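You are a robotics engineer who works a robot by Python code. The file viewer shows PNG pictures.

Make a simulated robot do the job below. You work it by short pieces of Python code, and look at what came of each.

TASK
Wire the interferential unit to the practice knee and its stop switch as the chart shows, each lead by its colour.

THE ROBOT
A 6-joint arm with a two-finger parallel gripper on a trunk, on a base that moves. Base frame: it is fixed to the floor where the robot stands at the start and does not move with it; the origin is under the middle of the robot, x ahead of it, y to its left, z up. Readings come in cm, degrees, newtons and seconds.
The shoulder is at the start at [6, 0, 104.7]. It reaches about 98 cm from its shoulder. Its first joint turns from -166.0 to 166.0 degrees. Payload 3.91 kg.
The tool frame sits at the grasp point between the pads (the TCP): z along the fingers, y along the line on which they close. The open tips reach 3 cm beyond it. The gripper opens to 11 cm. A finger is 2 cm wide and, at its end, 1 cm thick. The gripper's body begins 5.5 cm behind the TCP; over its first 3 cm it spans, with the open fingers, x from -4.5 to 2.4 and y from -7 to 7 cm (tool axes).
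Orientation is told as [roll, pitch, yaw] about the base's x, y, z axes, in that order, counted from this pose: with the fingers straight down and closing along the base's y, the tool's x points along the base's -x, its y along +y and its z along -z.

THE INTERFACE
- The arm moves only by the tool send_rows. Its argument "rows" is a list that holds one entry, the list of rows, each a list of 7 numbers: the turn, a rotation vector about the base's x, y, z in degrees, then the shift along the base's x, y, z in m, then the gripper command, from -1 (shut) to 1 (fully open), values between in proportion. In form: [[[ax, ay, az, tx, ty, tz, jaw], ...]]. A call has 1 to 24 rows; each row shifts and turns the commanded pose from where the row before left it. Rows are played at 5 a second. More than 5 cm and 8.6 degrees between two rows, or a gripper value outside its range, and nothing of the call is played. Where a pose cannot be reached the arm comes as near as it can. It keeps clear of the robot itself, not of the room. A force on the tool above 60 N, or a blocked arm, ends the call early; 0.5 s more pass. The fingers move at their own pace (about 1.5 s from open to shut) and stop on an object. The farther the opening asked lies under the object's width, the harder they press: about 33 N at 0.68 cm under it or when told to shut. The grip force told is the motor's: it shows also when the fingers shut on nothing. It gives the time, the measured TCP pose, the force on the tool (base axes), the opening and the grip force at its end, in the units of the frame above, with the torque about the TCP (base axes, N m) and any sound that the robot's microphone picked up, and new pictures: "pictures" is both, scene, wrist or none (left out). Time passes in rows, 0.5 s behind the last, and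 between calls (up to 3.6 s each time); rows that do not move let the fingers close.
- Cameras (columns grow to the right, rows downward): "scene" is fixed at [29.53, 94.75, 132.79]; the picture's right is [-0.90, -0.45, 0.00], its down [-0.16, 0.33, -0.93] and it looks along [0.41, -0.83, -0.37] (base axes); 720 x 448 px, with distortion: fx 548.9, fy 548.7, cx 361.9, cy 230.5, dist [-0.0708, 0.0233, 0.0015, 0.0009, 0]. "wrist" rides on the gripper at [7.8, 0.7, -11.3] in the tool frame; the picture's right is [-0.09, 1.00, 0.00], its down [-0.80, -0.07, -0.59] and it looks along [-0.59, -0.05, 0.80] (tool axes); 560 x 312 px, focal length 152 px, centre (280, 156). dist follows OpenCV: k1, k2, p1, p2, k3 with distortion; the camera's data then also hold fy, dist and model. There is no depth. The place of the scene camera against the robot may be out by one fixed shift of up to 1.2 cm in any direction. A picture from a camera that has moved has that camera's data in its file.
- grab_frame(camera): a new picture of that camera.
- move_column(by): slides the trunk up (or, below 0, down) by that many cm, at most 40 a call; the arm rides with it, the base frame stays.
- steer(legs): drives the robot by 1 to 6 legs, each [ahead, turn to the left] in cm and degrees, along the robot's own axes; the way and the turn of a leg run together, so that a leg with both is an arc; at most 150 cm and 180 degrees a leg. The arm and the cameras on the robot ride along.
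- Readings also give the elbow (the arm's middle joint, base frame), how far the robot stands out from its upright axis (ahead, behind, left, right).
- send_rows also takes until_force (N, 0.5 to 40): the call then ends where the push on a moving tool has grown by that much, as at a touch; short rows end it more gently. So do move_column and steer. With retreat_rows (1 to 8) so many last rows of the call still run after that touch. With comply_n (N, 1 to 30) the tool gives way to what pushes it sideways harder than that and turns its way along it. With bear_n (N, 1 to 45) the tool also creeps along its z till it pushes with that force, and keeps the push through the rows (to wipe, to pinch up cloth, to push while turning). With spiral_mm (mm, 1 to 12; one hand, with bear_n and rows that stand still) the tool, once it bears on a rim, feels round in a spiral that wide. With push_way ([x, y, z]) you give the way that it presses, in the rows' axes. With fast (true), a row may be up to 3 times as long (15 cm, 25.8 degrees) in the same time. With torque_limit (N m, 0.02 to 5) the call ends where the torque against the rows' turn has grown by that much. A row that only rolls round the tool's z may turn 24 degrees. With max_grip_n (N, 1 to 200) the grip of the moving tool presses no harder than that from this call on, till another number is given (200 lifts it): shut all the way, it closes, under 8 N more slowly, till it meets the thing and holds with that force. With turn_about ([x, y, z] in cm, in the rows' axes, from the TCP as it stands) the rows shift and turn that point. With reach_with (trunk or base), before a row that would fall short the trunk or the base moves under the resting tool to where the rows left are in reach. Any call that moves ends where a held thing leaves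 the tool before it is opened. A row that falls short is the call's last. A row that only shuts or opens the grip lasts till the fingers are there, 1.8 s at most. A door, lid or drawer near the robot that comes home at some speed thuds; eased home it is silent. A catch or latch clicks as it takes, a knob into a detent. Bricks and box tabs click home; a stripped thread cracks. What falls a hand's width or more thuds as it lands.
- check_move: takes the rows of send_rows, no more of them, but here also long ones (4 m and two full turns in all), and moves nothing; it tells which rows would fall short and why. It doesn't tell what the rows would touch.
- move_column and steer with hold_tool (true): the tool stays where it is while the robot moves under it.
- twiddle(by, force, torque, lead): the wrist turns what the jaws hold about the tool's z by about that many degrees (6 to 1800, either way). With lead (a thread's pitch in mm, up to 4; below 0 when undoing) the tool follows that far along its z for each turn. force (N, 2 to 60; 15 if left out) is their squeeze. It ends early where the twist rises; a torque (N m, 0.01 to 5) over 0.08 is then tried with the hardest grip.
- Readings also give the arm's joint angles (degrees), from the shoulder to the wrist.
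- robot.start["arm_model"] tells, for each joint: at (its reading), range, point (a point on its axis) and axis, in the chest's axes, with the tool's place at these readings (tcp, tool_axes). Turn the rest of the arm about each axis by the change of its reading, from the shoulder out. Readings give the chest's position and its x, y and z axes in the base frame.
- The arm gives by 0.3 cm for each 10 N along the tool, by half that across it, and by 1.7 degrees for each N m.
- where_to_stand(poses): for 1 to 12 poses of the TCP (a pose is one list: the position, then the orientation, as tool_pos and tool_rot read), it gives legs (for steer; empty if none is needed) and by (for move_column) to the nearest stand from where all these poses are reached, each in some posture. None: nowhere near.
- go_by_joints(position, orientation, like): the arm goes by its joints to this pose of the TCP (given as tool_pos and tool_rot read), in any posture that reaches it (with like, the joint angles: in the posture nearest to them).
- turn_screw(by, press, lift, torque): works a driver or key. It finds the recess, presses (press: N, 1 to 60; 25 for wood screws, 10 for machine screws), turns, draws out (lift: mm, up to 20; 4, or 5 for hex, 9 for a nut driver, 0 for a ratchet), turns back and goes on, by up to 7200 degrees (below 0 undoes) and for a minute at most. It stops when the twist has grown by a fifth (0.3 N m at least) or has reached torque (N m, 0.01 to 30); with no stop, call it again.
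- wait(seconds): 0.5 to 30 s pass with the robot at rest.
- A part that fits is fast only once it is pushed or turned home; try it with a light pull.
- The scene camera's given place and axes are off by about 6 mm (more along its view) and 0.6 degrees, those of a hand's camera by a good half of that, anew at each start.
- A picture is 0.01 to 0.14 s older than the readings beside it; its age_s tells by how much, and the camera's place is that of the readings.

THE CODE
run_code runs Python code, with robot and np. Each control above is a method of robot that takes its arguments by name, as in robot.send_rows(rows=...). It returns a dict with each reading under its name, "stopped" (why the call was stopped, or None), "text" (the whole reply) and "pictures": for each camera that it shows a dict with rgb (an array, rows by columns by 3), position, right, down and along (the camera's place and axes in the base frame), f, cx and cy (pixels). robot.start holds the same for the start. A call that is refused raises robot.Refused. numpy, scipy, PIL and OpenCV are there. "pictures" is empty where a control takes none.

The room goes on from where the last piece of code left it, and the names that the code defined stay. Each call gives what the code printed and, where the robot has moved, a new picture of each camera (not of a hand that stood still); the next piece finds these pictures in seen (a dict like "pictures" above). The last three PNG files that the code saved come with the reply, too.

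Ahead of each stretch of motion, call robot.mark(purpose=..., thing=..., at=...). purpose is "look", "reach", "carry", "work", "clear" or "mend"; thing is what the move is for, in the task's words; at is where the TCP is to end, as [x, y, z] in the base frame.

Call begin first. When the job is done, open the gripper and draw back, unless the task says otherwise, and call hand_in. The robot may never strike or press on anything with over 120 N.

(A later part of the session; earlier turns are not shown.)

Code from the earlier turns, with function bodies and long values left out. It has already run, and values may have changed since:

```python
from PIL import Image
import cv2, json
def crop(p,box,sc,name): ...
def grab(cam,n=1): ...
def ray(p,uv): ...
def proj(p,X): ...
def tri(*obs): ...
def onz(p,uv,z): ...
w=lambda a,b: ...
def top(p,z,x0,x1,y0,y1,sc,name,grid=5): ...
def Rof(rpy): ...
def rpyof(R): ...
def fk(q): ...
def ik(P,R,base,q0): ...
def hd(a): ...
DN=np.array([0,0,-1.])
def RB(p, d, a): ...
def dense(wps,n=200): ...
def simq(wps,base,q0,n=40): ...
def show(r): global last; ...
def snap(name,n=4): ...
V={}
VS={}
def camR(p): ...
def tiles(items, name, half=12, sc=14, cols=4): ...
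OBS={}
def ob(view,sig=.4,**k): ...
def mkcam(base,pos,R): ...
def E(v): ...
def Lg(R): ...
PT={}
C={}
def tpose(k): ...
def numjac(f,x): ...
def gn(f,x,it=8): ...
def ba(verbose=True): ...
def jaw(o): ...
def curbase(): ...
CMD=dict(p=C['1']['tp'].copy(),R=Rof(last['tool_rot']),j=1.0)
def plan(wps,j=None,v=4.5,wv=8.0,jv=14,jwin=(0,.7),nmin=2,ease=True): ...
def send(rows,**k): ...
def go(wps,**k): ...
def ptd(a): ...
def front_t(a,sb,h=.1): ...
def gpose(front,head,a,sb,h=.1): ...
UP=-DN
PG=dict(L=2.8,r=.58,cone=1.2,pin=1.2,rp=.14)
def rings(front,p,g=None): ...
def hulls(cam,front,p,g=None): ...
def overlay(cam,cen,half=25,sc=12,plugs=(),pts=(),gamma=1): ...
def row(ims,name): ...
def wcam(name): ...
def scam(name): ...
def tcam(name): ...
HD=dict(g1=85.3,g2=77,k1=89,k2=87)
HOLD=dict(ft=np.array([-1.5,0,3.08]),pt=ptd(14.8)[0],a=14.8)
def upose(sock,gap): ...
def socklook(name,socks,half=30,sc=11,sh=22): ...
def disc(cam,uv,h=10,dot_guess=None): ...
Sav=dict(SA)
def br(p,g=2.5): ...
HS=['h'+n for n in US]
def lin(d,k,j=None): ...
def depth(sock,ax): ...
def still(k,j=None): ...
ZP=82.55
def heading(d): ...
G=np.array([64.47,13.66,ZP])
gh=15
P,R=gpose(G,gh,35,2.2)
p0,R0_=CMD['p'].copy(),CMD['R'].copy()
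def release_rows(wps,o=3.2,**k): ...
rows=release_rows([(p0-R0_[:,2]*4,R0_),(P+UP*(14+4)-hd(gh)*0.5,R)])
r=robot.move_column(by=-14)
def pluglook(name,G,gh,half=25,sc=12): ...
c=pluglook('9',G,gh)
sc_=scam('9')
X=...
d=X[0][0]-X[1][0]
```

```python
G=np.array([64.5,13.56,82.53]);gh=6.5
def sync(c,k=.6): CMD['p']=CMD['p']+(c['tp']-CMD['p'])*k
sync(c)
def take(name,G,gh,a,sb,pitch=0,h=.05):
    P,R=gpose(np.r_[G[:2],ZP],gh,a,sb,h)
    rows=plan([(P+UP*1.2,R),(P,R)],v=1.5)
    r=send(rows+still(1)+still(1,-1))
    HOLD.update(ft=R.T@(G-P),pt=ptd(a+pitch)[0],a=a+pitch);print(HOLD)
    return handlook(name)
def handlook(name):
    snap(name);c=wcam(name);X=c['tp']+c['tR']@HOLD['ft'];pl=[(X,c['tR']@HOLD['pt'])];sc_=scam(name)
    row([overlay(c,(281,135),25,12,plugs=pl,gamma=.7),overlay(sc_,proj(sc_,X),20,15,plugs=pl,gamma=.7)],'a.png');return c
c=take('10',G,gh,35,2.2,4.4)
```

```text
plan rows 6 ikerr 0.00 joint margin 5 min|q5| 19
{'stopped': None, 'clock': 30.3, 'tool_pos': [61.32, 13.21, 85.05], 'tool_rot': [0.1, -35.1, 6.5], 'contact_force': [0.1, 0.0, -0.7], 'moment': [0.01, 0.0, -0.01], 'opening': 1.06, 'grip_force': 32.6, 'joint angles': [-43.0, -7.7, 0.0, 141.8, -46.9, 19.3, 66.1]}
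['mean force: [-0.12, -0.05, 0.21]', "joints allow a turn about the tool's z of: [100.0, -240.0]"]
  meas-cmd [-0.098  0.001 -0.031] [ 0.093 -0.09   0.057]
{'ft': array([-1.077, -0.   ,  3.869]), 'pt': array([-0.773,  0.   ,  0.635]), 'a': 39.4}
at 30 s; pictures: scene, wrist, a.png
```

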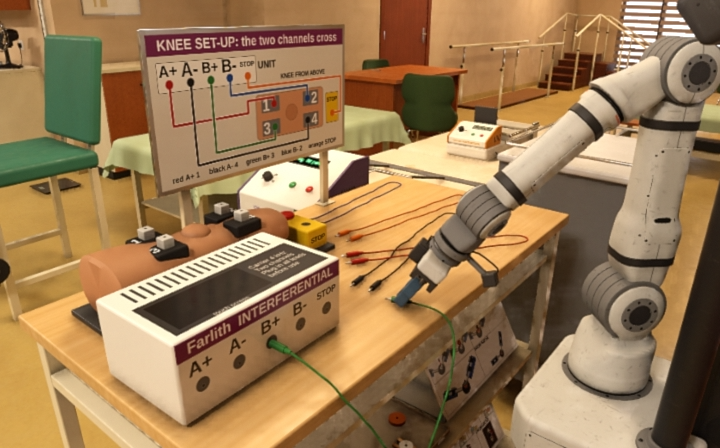

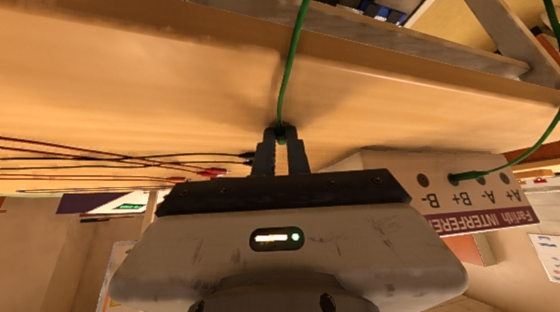

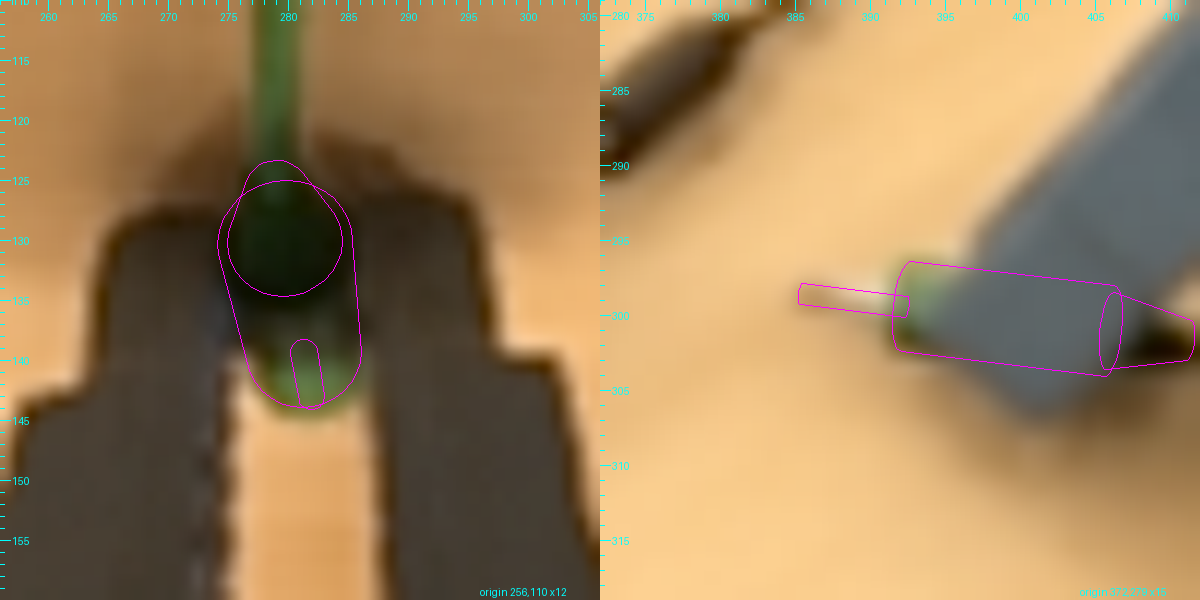

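```python
HOLD['ft']=np.array([-1.15,0,3.87])
def kpose(sock,gap,h=-15):
    R=RB(DN,hd(h),HOLD['a']);X=PT[sock] if isinstance(sock,str) else sock
    return X+UP*(gap+PG['pin'])-R@HOLD['ft'],R
P,R=kpose('s3',-1.35);print(PT['s3'],P)
robot.mark(purpose='carry',thing='green lead plug to knee socket 3',at=P.tolist())
r=robot.move_column(by=11);show(r);CMD['p']=CMD['p']+UP*11
def mid(Ra,Rb,f): return E(Lg(Rb@Ra.T)*f)@Ra
print(Lg(R@CMD['R'].T))
rows=plan([(np.array([70,24,104]),mid(CMD['R'],R,.55)),(np.array([86,33,106]),R)])
print(robot.check_move(rows=[rows])['text'])
send(rows)
c=handlook('11');crop(c,(120,20,440,200),4.4,'b.png')
```

```text
[98.297 33.995 95.697] [96.113 34.58  99.042]
{'stopped': None, 'clock': 32.3, 'tool_pos': [61.37, 13.28, 95.87], 'tool_rot': [0.0, -35.1, 6.6], 'contact_force': [-0.1, -0.5, -0.7], 'moment': [0.02, 0.02, 0.01], 'opening': 1.06, 'grip_force': 33.1, 'joint angles': [-43.0, -7.5, 0.0, 141.8, -47.1, 19.2, 66.4]}
[-112.361    8.35   119.538]
plan rows 23 ikerr 0.00 joint margin 6 min|q5| 19
every row is in reach
{'stopped': None, 'clock': 37.8, 'tool_pos': [85.97, 33.26, 105.96], 'tool_rot': [-0.4, 50.6, 164.7], 'contact_force': [-0.2, -0.9, -0.3], 'moment': [-0.01, 0.0, -0.02], 'opening': 1.06, 'grip_force': 33.1, 'joint angles': [-53.3, 30.7, 0.0, 79.4, -55.1, 51.7, -94.3]}
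["joints allow a turn about the tool's z of: [260.0, -70.0]"]
  meas-cmd [-0.03  0.26 -0.04] [ 0.245 -0.066  0.009]
at 38 s; pictures: scene, wrist, a.png, b.png
```

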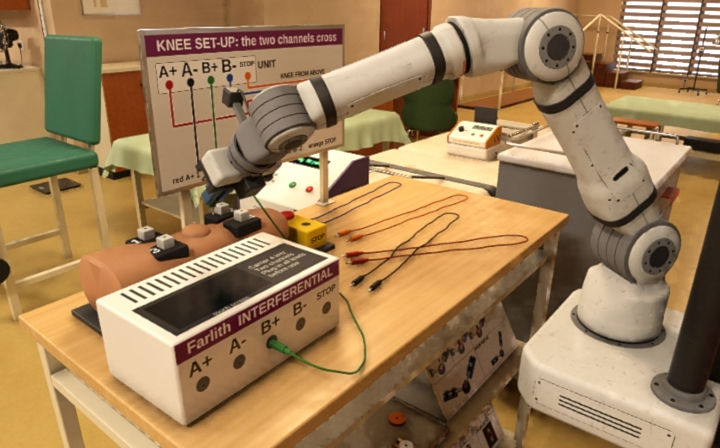

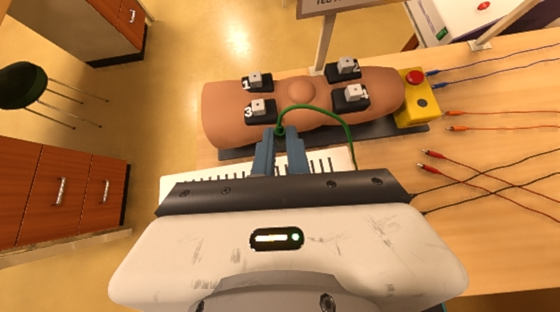

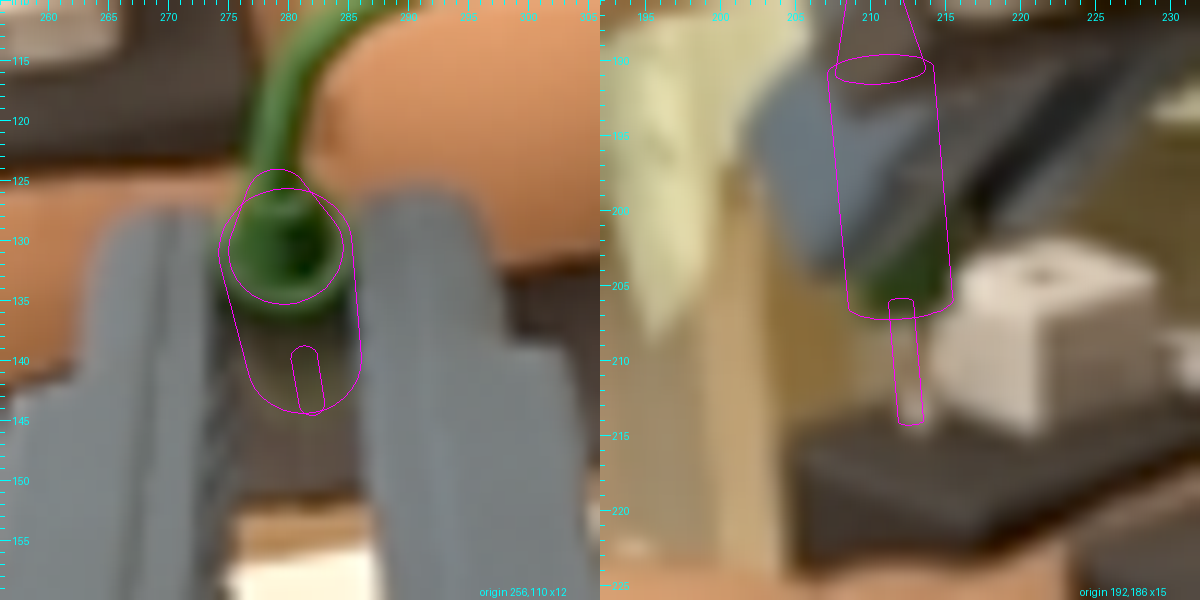

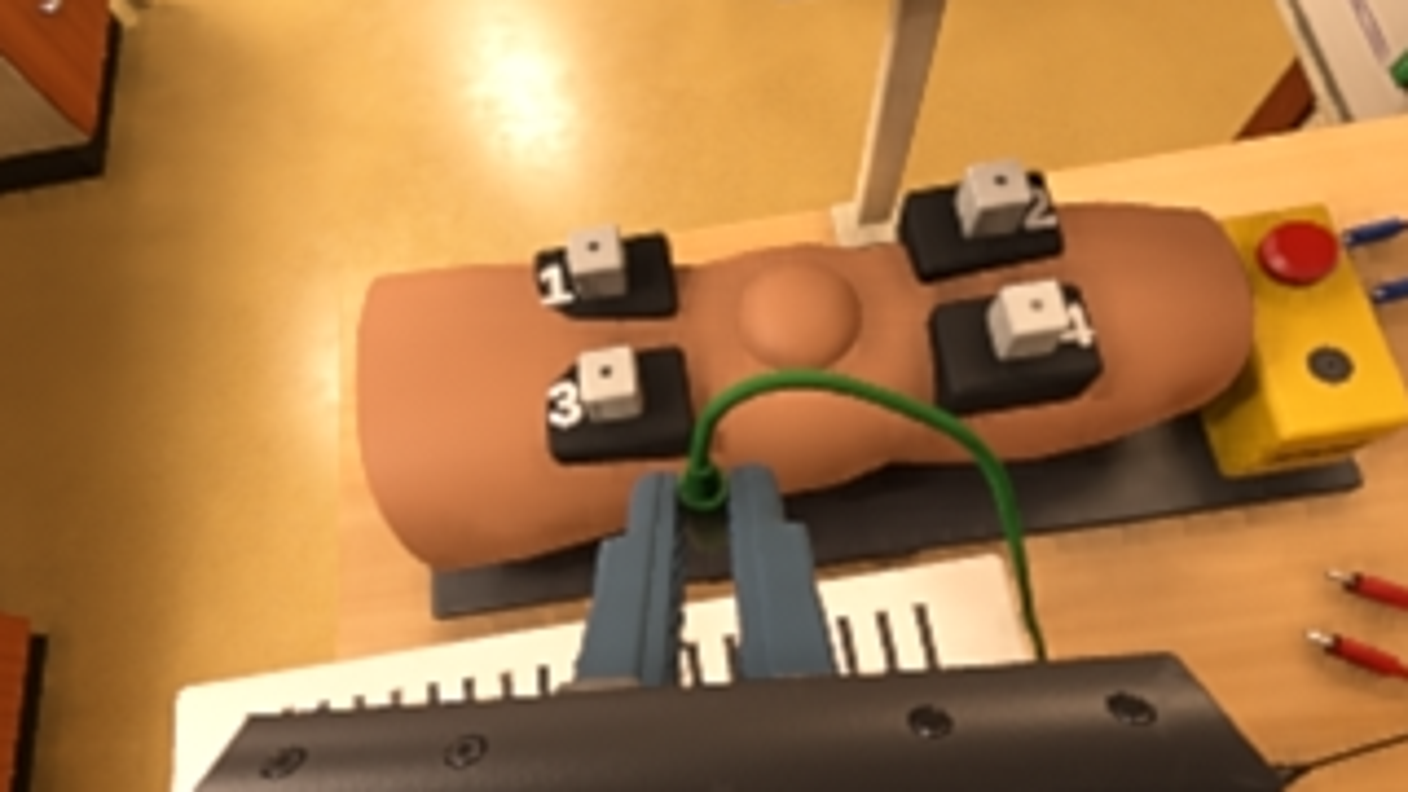

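```python
V['11']['rgb']=grab('wrist',10)['rgb'];c=wcam('11')
def dot(cam,uv,h=3,rad=1.8):
    u0,v0=int(uv[0])-h,int(uv[1])-h;g=cam['rgb'][v0:v0+2*h+1,u0:u0+2*h+1].astype(np.float32).mean(2)
    G=cv2.resize(g,None,fx=10,fy=10,interpolation=cv2.INTER_CUBIC);Y,X=np.indices(G.shape)
    Gs=cv2.GaussianBlur(G,(0,0),4);Gs[(X-(uv[0]-u0)*10)**2+(Y-(uv[1]-v0)*10)**2>18**2]=1e3;y,x=np.unravel_index(Gs.argmin(),Gs.shape)
    rr=np.hypot(X-x,Y-y);wt=np.clip(np.median(G[(rr>rad*10)&(rr<rad*10+8)])-G,0,None)**1.5*(rr<rad*10)
    return np.array([u0+((wt*X).sum()/wt.sum()+.5)/10,v0+((wt*Y).sum()/wt.sum()+.5)/10])
it=[]
for n_,uv in dict(s1=(593,246),s3=(605,372),s2=(1000,181),s4=(1037,305),sw=(1330,364)).items():
    a=dot(c,(120+uv[0]/4.4,20+uv[1]/4.4));ob('11',.25,**{n_:a});it.append((br(c,2 if n_=='sw' else 1),a,n_,[a,proj(c,PT[n_])]))
for n_ in ['s1','s3','s2','s4','sw']: it.append((br(Sav,2 if n_=='sw' else 1),OBS[('S',n_)][:2],n_))
tiles(it,'a.png',half=10,sc=14,cols=5)
ba(['s1','s2','s3','s4','sw'])
c=C['11']
row([overlay(c,(445,100),35,10,plugs=[(PT['o1'],hd(70)),(PT['o2'],hd(70))]),overlay(c,(435,160),35,10)],'b.png')
```

```text
chi2 48.2 dof 149 S [ 0.217  0.691 -0.567  0.087  0.875  0.476] 
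M [-0.073 -0.081  0.07  -0.193 -0.049  0.197] sdM [0.058 0.038 0.078 0.087 0.129 0.098] F [-0.054  0.084  0.01 ]
 view 2 [-0.01  -0.083 -0.043 -0.062 -0.029 -0.031]
 view 3 [-0.077 -0.097 -0.017  0.031 -0.031 -0.052]
 view 5 [-0.066 -0.025 -0.138  0.053  0.098 -0.043]
 view 11 [ 0.042 -0.119 -0.022  0.035 -0.019  0.052]
  s1 [104.24   32.841  95.691] [0.13 0.08 0.11]
  s2 [100.951  16.16   95.665] [0.12 0.11 0.12]
  s3 [98.344 34.012 95.683] [0.11 0.07 0.1 ]
  s4 [95.053 17.323 95.661] [0.09 0.09 0.11]
  sw [91.218  0.456 87.846] [0.13 0.22 0.19]
at 38 s; pictures: a.png, b.png
```

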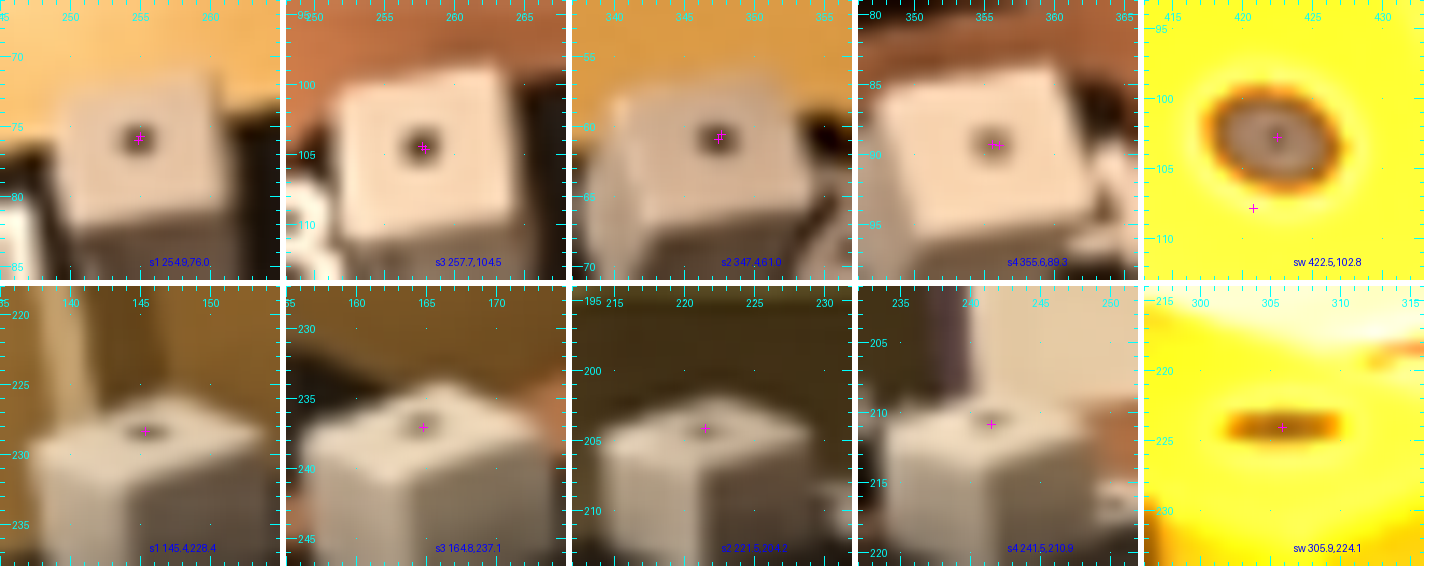

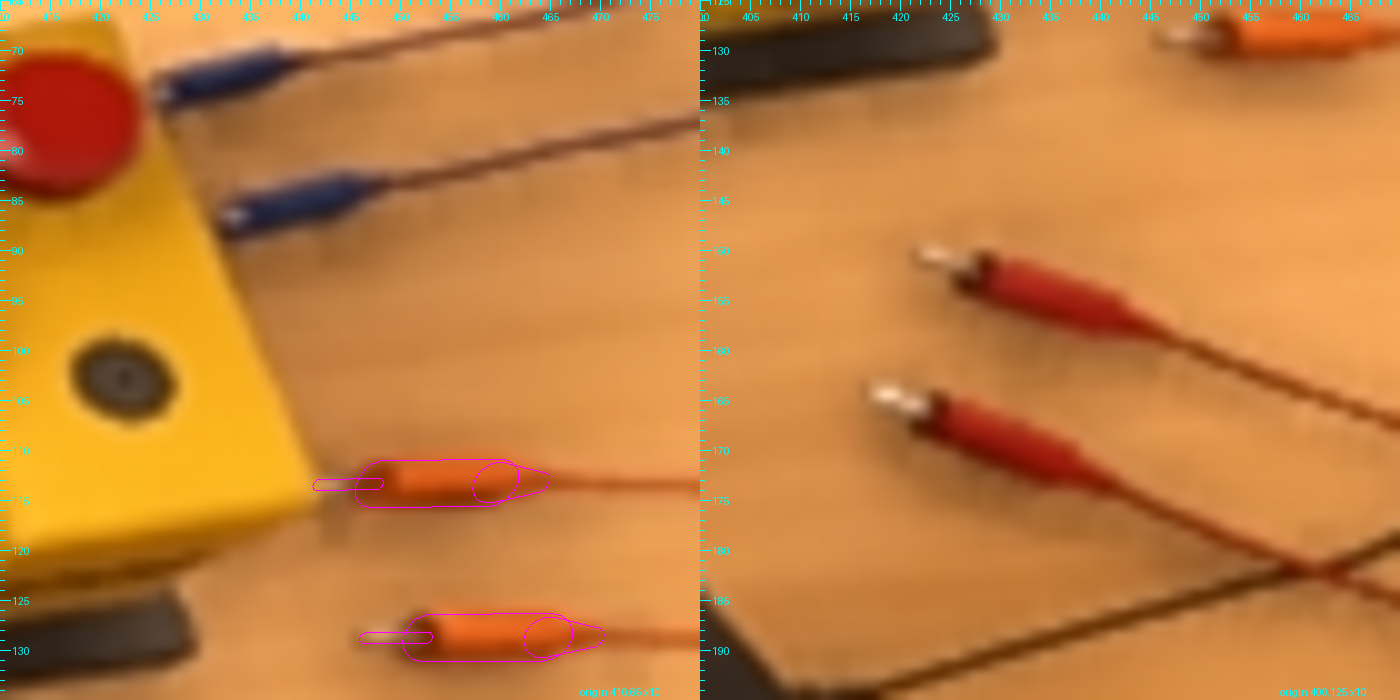

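```python
for n_,uv in dict(b2=(427.3,74.2),b1=(433.6,86.7),r2=(427.5,152.3),r1=(423,166.3)).items(): PT[n_]=onz(C['11'],uv,ZP)
for n_,uv in dict(b2=(441,71),b1=(449,83.4),r2=(446,158.2),r1=(441.5,173.8)).items(): HD[n_]=heading(PT[n_]-onz(C['11'],uv,ZP));print(n_,PT[n_],HD[n_])
HD.update(o1=70,o2=70,k1=88,k2=86)
sync(C['11'],.8)
P,R=kpose('s3',.8)
go([(P+[-2,0,2],R),(P,R)])
def knlook(name,sock,ax=DN):
    snap(name,6);c=wcam(name);X=c['tp']+c['tR']@HOLD['ft'];pl=[(X,c['tR']@HOLD['pt'])];sc_=scam(name)
    pts=[PT[k] for k in ['s1','s2','s3','s4','sw']+HS];tip=X+pl[0][1]*1.35
    print('hole-tip',PT[sock]-tip,'dir',pl[0][1],'scene tip px',proj(sc_,tip),'front',proj(sc_,X))
    row([overlay(c,(281,140),20,12,plugs=pl,pts=pts,gamma=.7),overlay(sc_,proj(sc_,X),20,12,plugs=pl,pts=pts,gamma=.8),overlay(sc_,proj(sc_,X),20,12,gamma=.8)],'a.png');return c
c=knlook('12','s3')
tiles([(c,proj(c,PT[k]),k,[proj(c,PT[k]),dot(c,proj(c,PT[k]),4,2.4)]) for k in ['s1','s2','s3','s4','sw']],'b.png',half=10,sc=14,cols=5)
```

```text
b2 [ 99.747 -10.577  82.55 ] 83.78616631238039
b1 [ 95.868 -10.002  82.55 ] 82.71087241329612
r2 [81.041  0.475 82.55 ] 49.64523172531624
r1 [78.465  3.097 82.55 ] 45.234924241128574
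plan rows 5 ikerr 0.00 joint margin 56 min|q5| 51
{'stopped': None, 'clock': 39.4, 'tool_pos': [96.1, 34.34, 101.09], 'tool_rot': [-0.4, 50.5, 164.7], 'contact_force': [-0.3, -0.3, 0.8], 'moment': [0.0, 0.02, 0.04], 'opening': 1.06, 'grip_force': 32.9, 'joint angles': [-48.3, 46.7, 0.0, 58.9, -51.4, 50.7, -102.5]}
["joints allow a turn about the tool's z of: [270.0, -70.0]"]
  meas-cmd [-0.061 -0.257 -0.088] [0.271 0.03  0.009]
hole-tip [ 0.066  0.263 -0.676] dir [ 0.001  0.005 -1.   ] scene tip px [165.669 232.984] front [164.752 225.644]
at 39 s; pictures: scene, wrist, a.png, b.png
```

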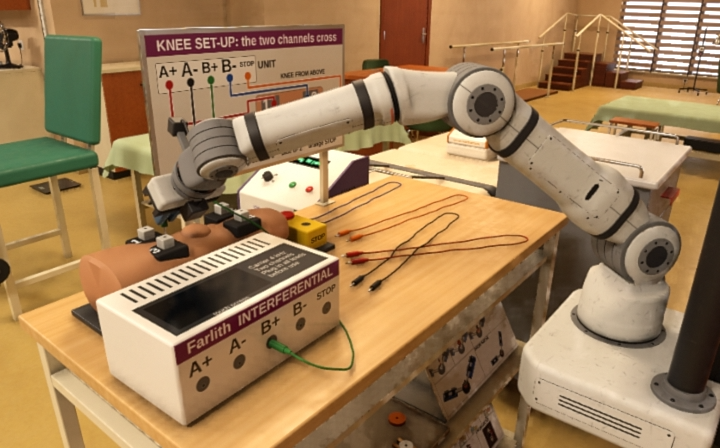

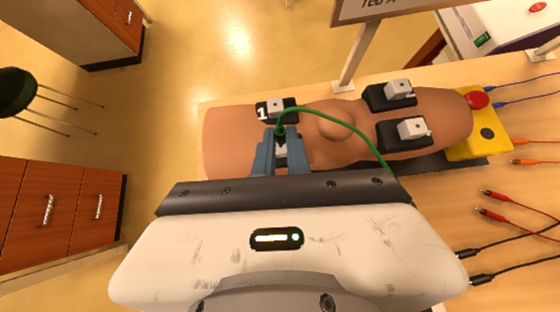

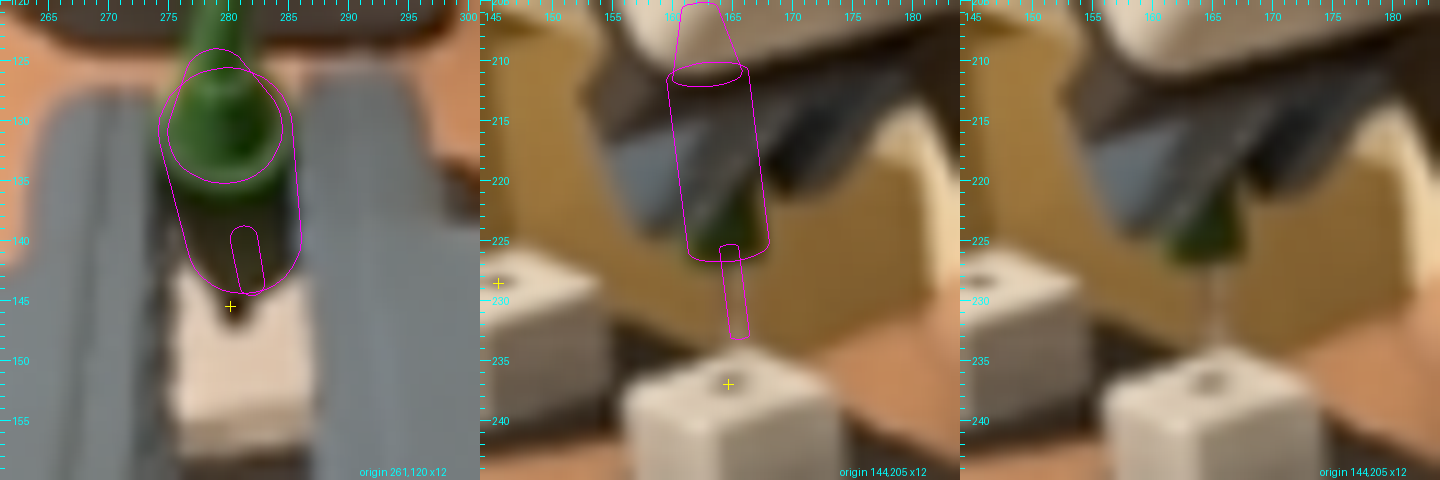

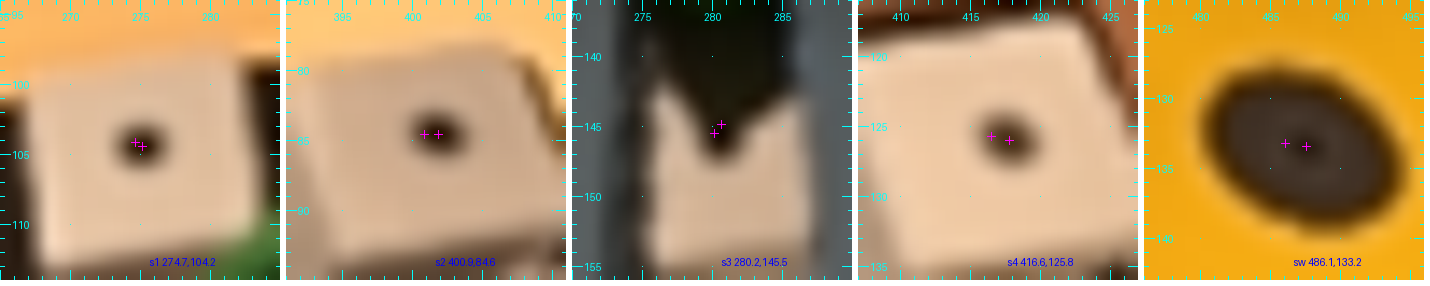

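```python
def addk(name,ks):
    c=wcam(name)
    for k in ks: ob(name,.25,**{k:dot(c,proj(c,PT[k]),4,2.4)})
addk('12',['s1','s2','s4','sw']);ob('12',.4,s3=(280.6,145.7))
ba(['s1','s2','s3','s4','sw'])
def err(name,sock):
    c=C[name];d=PT[sock]-(c['tp']+c['tR']@(HOLD['ft']+HOLD['pt']*1.35));print('hole-tip',d,'pose-cmd',c['tp']-CMD['p']);return d
def press(d,ax,sock,over=.45,f=16):
    gap=d@ax;lat=d-ax*gap;a=max(gap-.35,0.05);rest=gap-a+1.35+over
    r=send(lin(lat+ax*a,2)+lin(ax*rest,int(np.ceil(rest/.2))),until_force=f);depth(sock,ax);return r
d=err('12','s3');sync(C['12'],1)
robot.mark(purpose='work',thing='green lead plug into knee socket 3',at=kpose('s3',-1.35)[0].tolist())
r=press(d,DN,'s3')
c=knlook('13','s3')
```

```text
chi2 51.5 dof 165 S [ 0.24   0.661 -0.65   0.059  0.842  0.456] 
M [-0.072 -0.079  0.08  -0.183 -0.063  0.206] sdM [0.056 0.037 0.077 0.084 0.124 0.091] F [-0.054  0.083  0.017]
 view 3 [-0.075 -0.097 -0.013  0.031 -0.033 -0.053]
 view 5 [-0.067 -0.037 -0.13   0.049  0.095 -0.046]
 view 11 [ 0.019 -0.14  -0.011  0.012 -0.006  0.035]
 view 12 [ 0.021 -0.008 -0.062  0.05  -0.093 -0.005]
  s1 [104.193  32.82   95.706] [0.1  0.06 0.1 ]
  s2 [100.903  16.153  95.697] [0.09 0.1  0.11]
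  s3 [98.319 33.99  95.696] [0.09 0.05 0.1 ]
  s4 [95.008 17.312 95.692] [0.07 0.07 0.1 ]
  sw [91.159  0.502 87.924] [0.09 0.16 0.15]
hole-tip [ 0.009  0.217 -0.637] pose-cmd [-0.04  -0.265 -0.149]
{'stopped': None, 'clock': 42.5, 'tool_pos': [96.16, 34.7, 99.28], 'tool_rot': [-0.5, 51.2, 164.5], 'contact_force': [2.2, -0.8, 7.3], 'moment': [-0.12, -0.22, -0.05], 'opening': 1.06, 'grip_force': 32.5, 'joint angles': [-48.6, 47.7, 0.0, 60.3, -54.0, 49.4, -99.2]}
["joints allow a turn about the tool's z of: [270.0, -70.0]"]
  meas-cmd [0.03  0.151 0.688] [ 0.146 -0.662 -0.112]
  pin depth 1.09 side [0.078 0.132 0.   ]
hole-tip [-0.056 -0.091  1.12 ] dir [ 0.013  0.003 -1.   ] scene tip px [164.866 243.204] front [163.999 235.969]
at 42 s; pictures: scene, wrist, a.png
```

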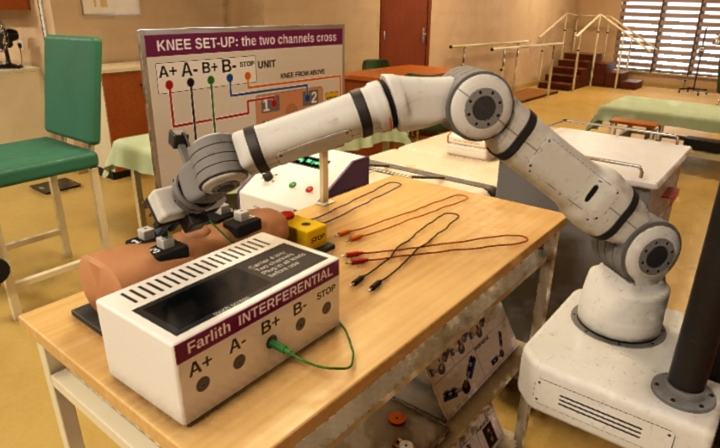

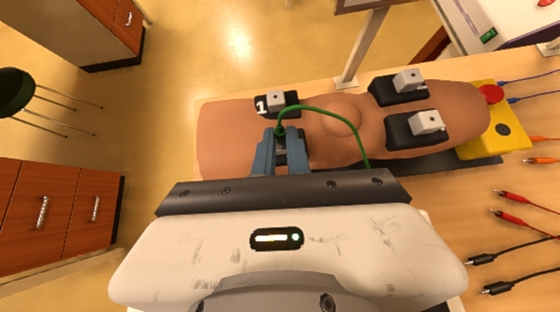

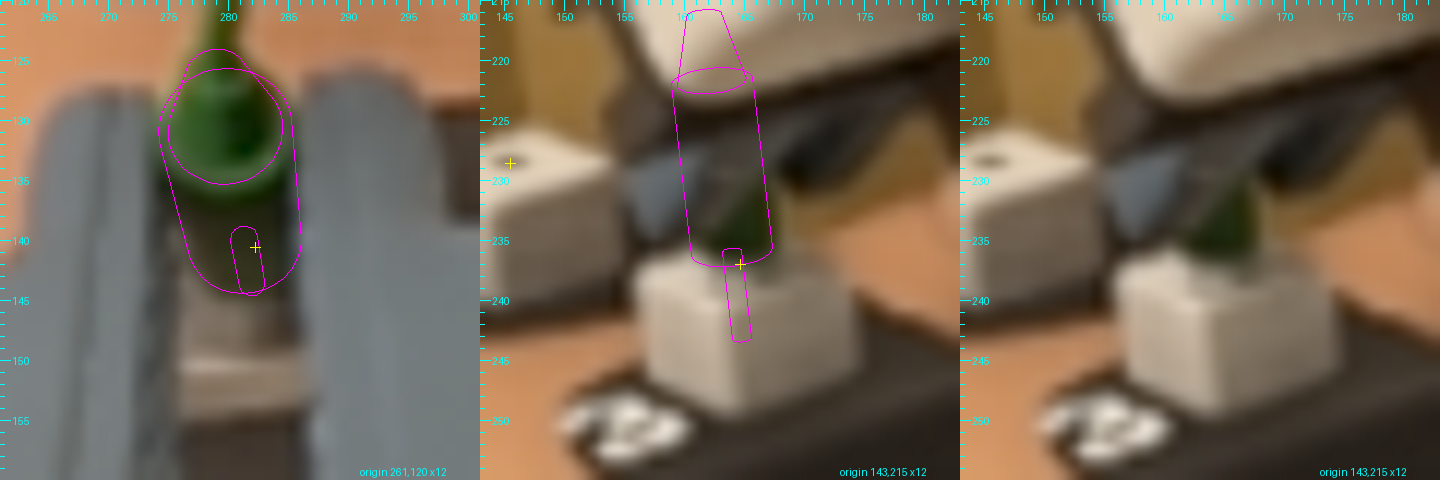

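```python
r=send(lin(DN*.9,5),until_force=10);depth('s3',DN)
c=knlook('14','s3')
```

```text
{'stopped': "stopped in row 5: the force on the tool changed by as much as was asked; the commanded pose now lies on the row's line, as far along as the tool got", 'clock': 44.2, 'tool_pos': [96.13, 34.69, 99.2], 'tool_rot': [-0.1, 51.3, 164.8], 'contact_force': [1.1, -1.9, 2.7], 'moment': [-0.05, -0.13, -0.01], 'opening': 1.06, 'grip_force': 32.9, 'joint angles': [-48.7, 47.8, 0.0, 60.3, -54.1, 49.6, -99.2]}
["joints allow a turn about the tool's z of: [270.0, -70.0]", 'heard: snap', "stopped in row 5: the force on the tool changed by as much as was asked; the commanded pose now lies on the row's line, as far along as the tool got"]
  meas-cmd [0. 0. 0.] [0. 0. 0.]
  pin depth 1.16 side [0.05 0.1  0.  ]
hole-tip [-0.065 -0.071  1.223] dir [ 0.013 -0.001 -1.   ] scene tip px [164.988 243.701] front [164.102 236.482]
at 44 s; pictures: scene, wrist, a.png
```

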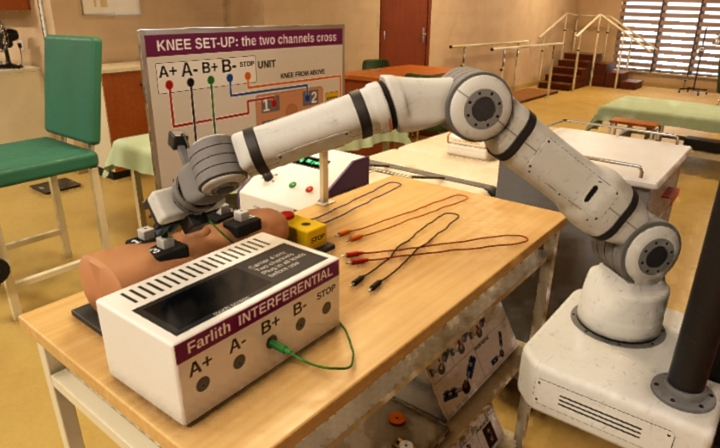

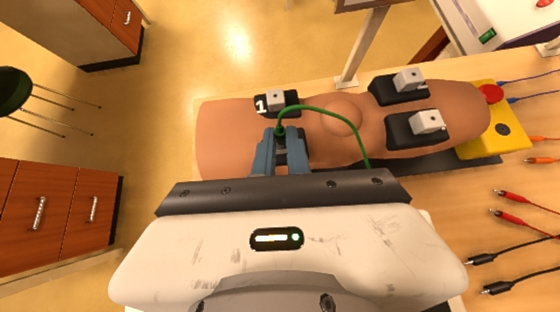

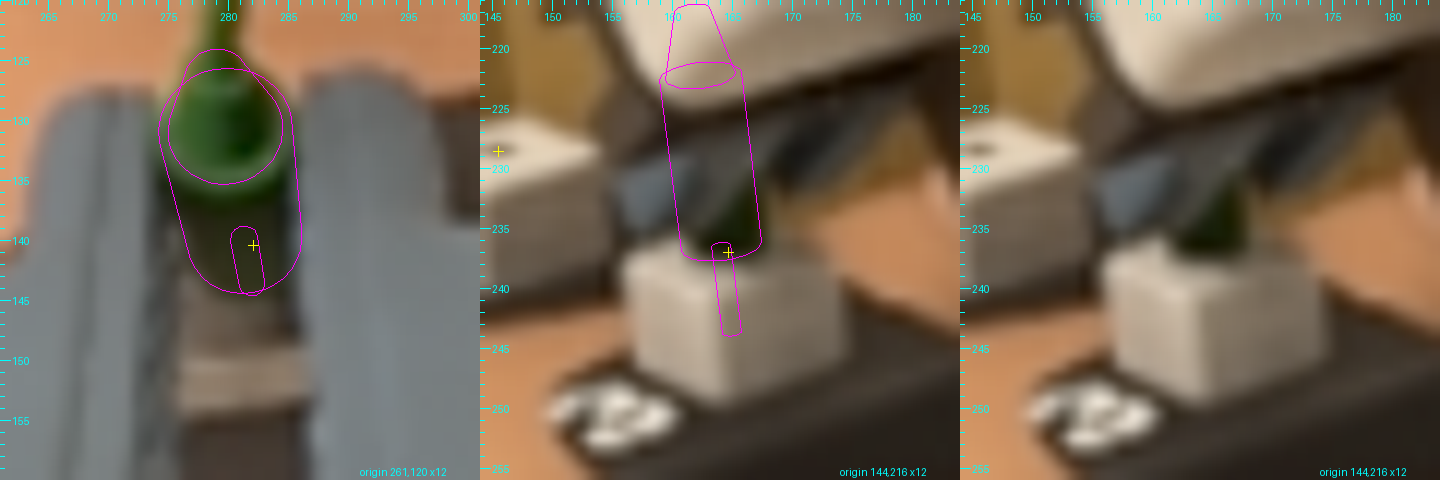

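```python
r=send(lin(UP*.55,2)+still(3));depth('s3',DN)
c=knlook('15','s3')
crop(Sav,(375,240,435,272),20,'b.png')
ims=[Image.fromarray(V[k]['rgb']).crop(b).resize(((b[2]-b[0])*7,(b[3]-b[1])*7),Image.BICUBIC) for k,b in (('9',(20,100,220,160)),('10',(20,135,220,185)),('11',(400,165,560,215)))]
out=Image.new('RGB',(1400,sum(i.height for i in ims)));y=0
for i in ims: out.paste(i,(0,y));y+=i.height
out.save('c.png')
```

```text
{'stopped': None, 'clock': 45.3, 'tool_pos': [96.17, 34.7, 99.23], 'tool_rot': [0.0, 50.6, 164.9], 'contact_force': [3.0, -3.3, -3.6], 'moment': [-0.12, -0.08, -0.05], 'opening': 1.06, 'grip_force': 32.5, 'joint angles': [-48.6, 47.9, 0.0, 59.7, -53.0, 50.1, -100.2]}
['mean force: [3.1, -3.0, -3.4]', "joints allow a turn about the tool's z of: [270.0, -70.0]"]
  meas-cmd [ 0.04  0.01 -0.52] [0.122 0.692 0.022]
  pin depth 1.16 side [0.034 0.121 0.   ]
hole-tip [-0.11  -0.092  1.184] dir [ 0.001 -0.001 -1.   ] scene tip px [164.677 243.488] front [163.717 236.249]
at 45 s; pictures: scene, wrist, a.png, b.png, c.png
```

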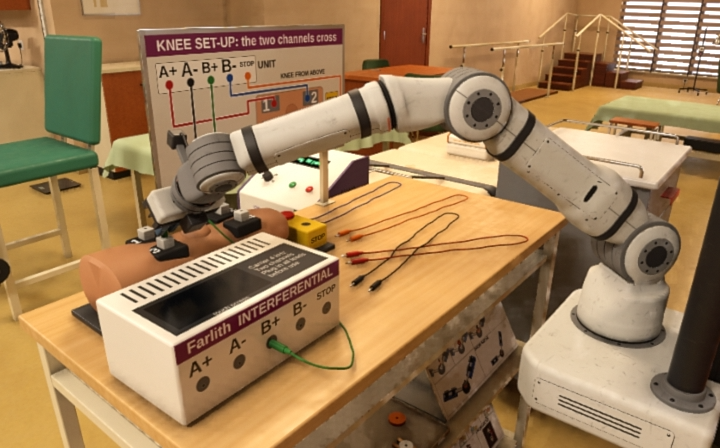

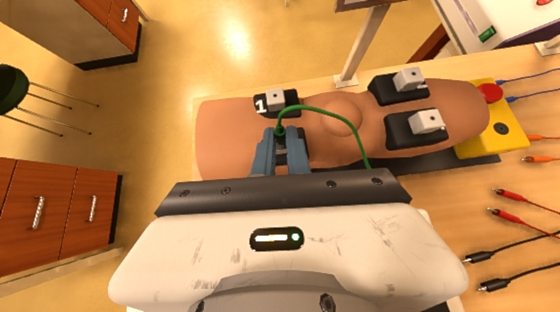

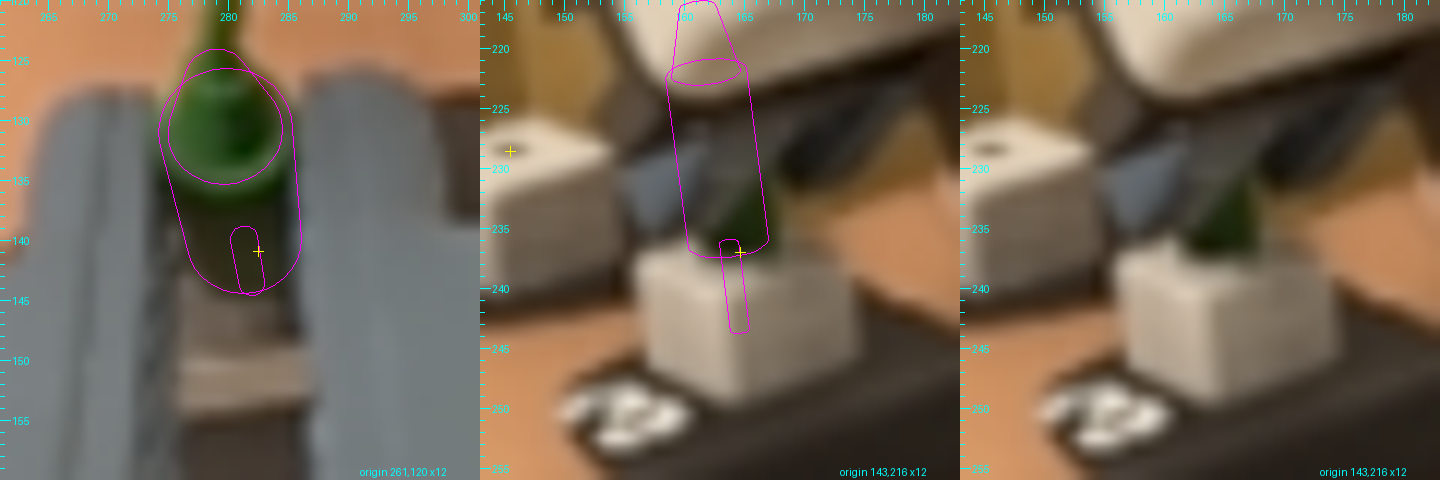

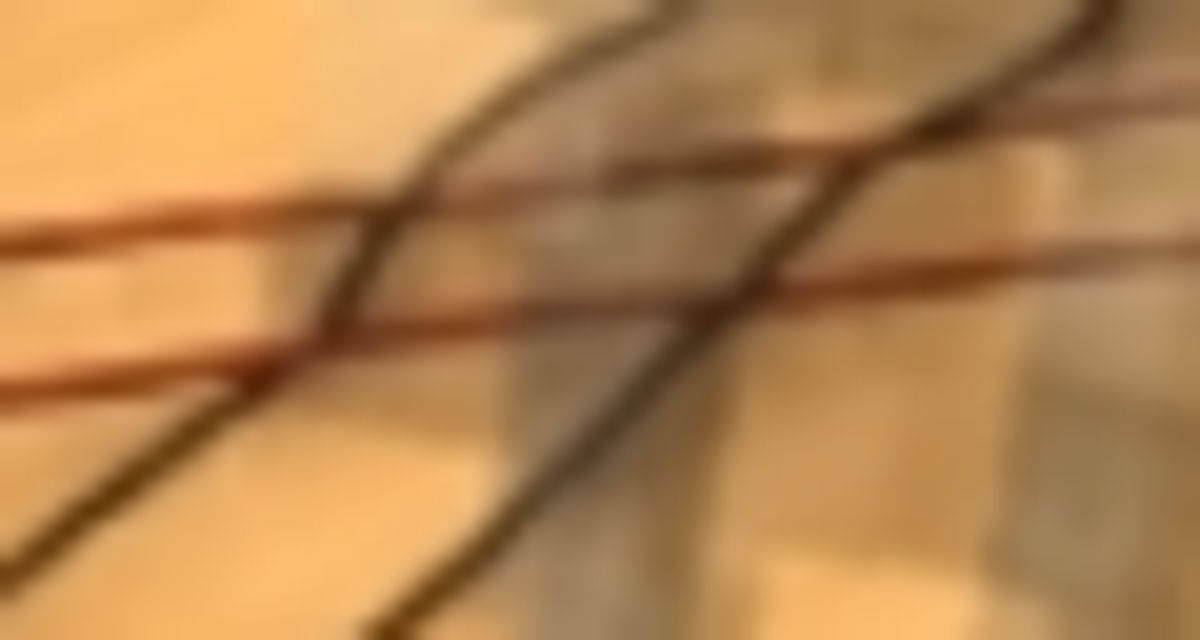

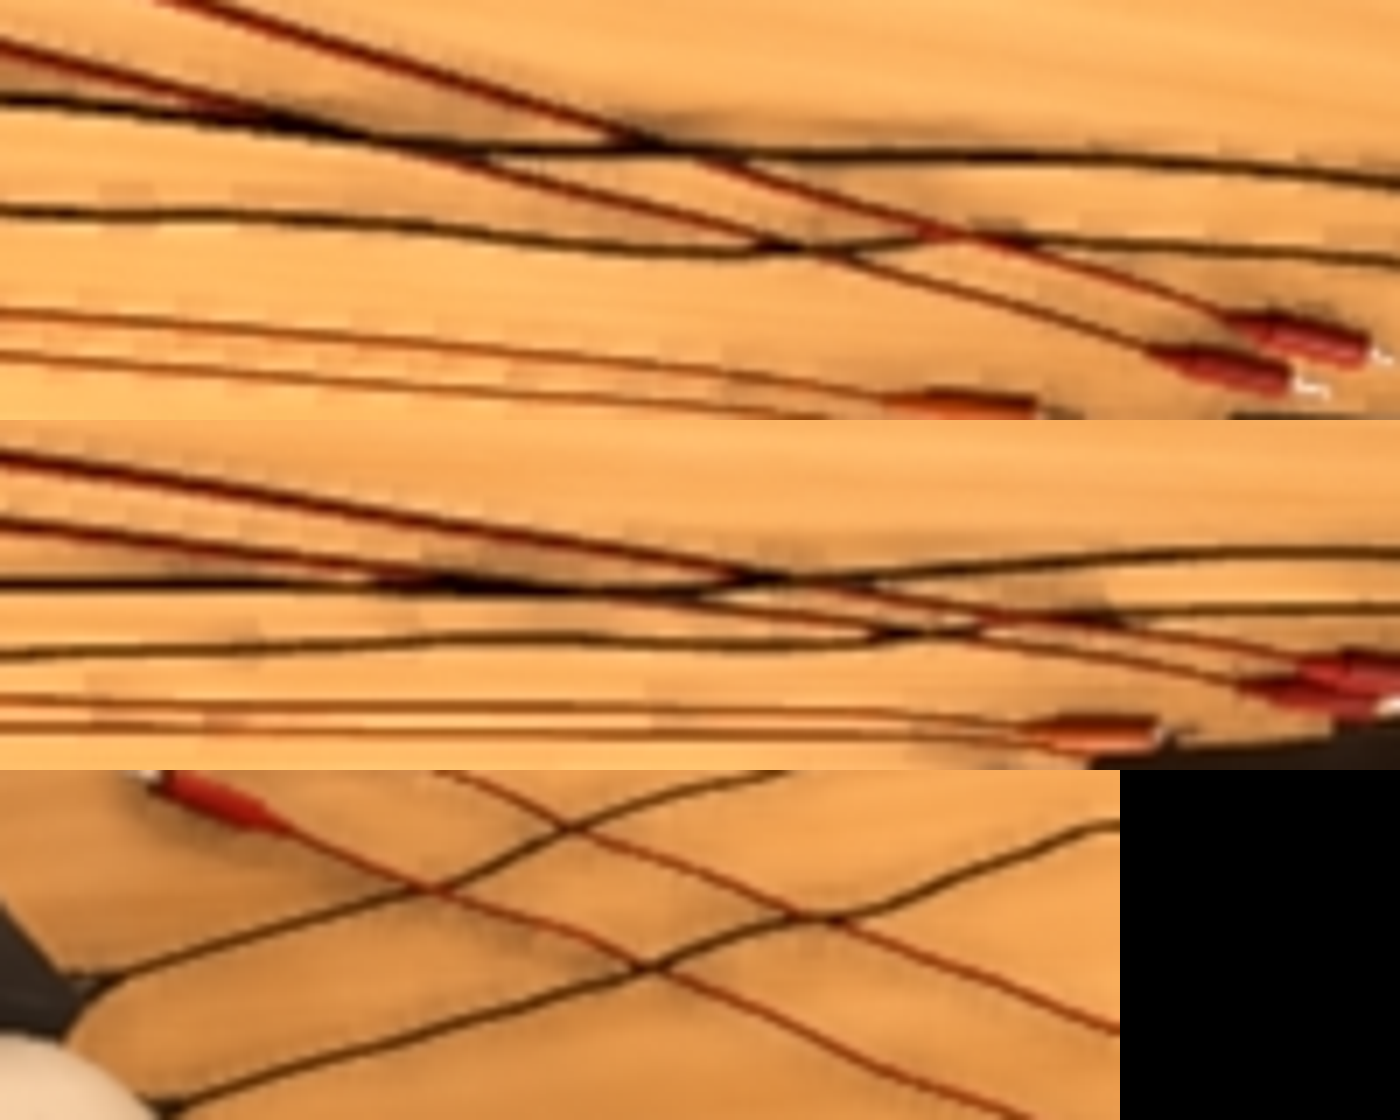

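```python
G=np.r_[PT['k1'][:2],ZP];gh=88
P,R=gpose(G,gh,35,2.25);print(P)
p0,R0_=CMD['p'].copy(),CMD['R'].copy()
rows=release_rows([(p0-R0_[:,2]*5,R0_),(np.array([83,28,109]),mid(R0_,R,.25)),(np.array([73,11,100]),mid(R0_,R,.8)),(P+UP*4-hd(gh)*0.5,R)])
print(robot.check_move(rows=[rows[:24]])['text'])
robot.mark(purpose='reach',thing='black lead plug for knee 4',at=P.tolist())
send(rows)
c=pluglook('16',G,gh)
crop(VS['16'],(120,170,400,400),5,'b.png')
```

```text
[69.371  8.31  85.131]
plan rows 18 ikerr 0.00 joint margin 25 min|q5| 50
every row is in reach
{'stopped': None, 'clock': 50.5, 'tool_pos': [69.18, 7.93, 88.71], 'tool_rot': [-0.2, -35.9, 87.9], 'contact_force': [0.2, 0.0, -1.0], 'moment': [-0.01, -0.02, -0.04], 'opening': 3.14, 'grip_force': 0.0, 'joint angles': [-9.5, 19.3, 0.0, 122.5, 49.6, 50.1, -126.8]}
["joints allow a turn about the tool's z of: [300.0, -40.0]"]
  meas-cmd [-0.174  0.12  -0.421] [ 0.894 -0.195 -0.216]
pose-cmd [-0.169  0.062 -0.427] [ 0.818 -0.137 -0.186] front px [278.64  114.059] [372.301 288.484]
at 50 s; pictures: scene, wrist, a.png, b.png
```

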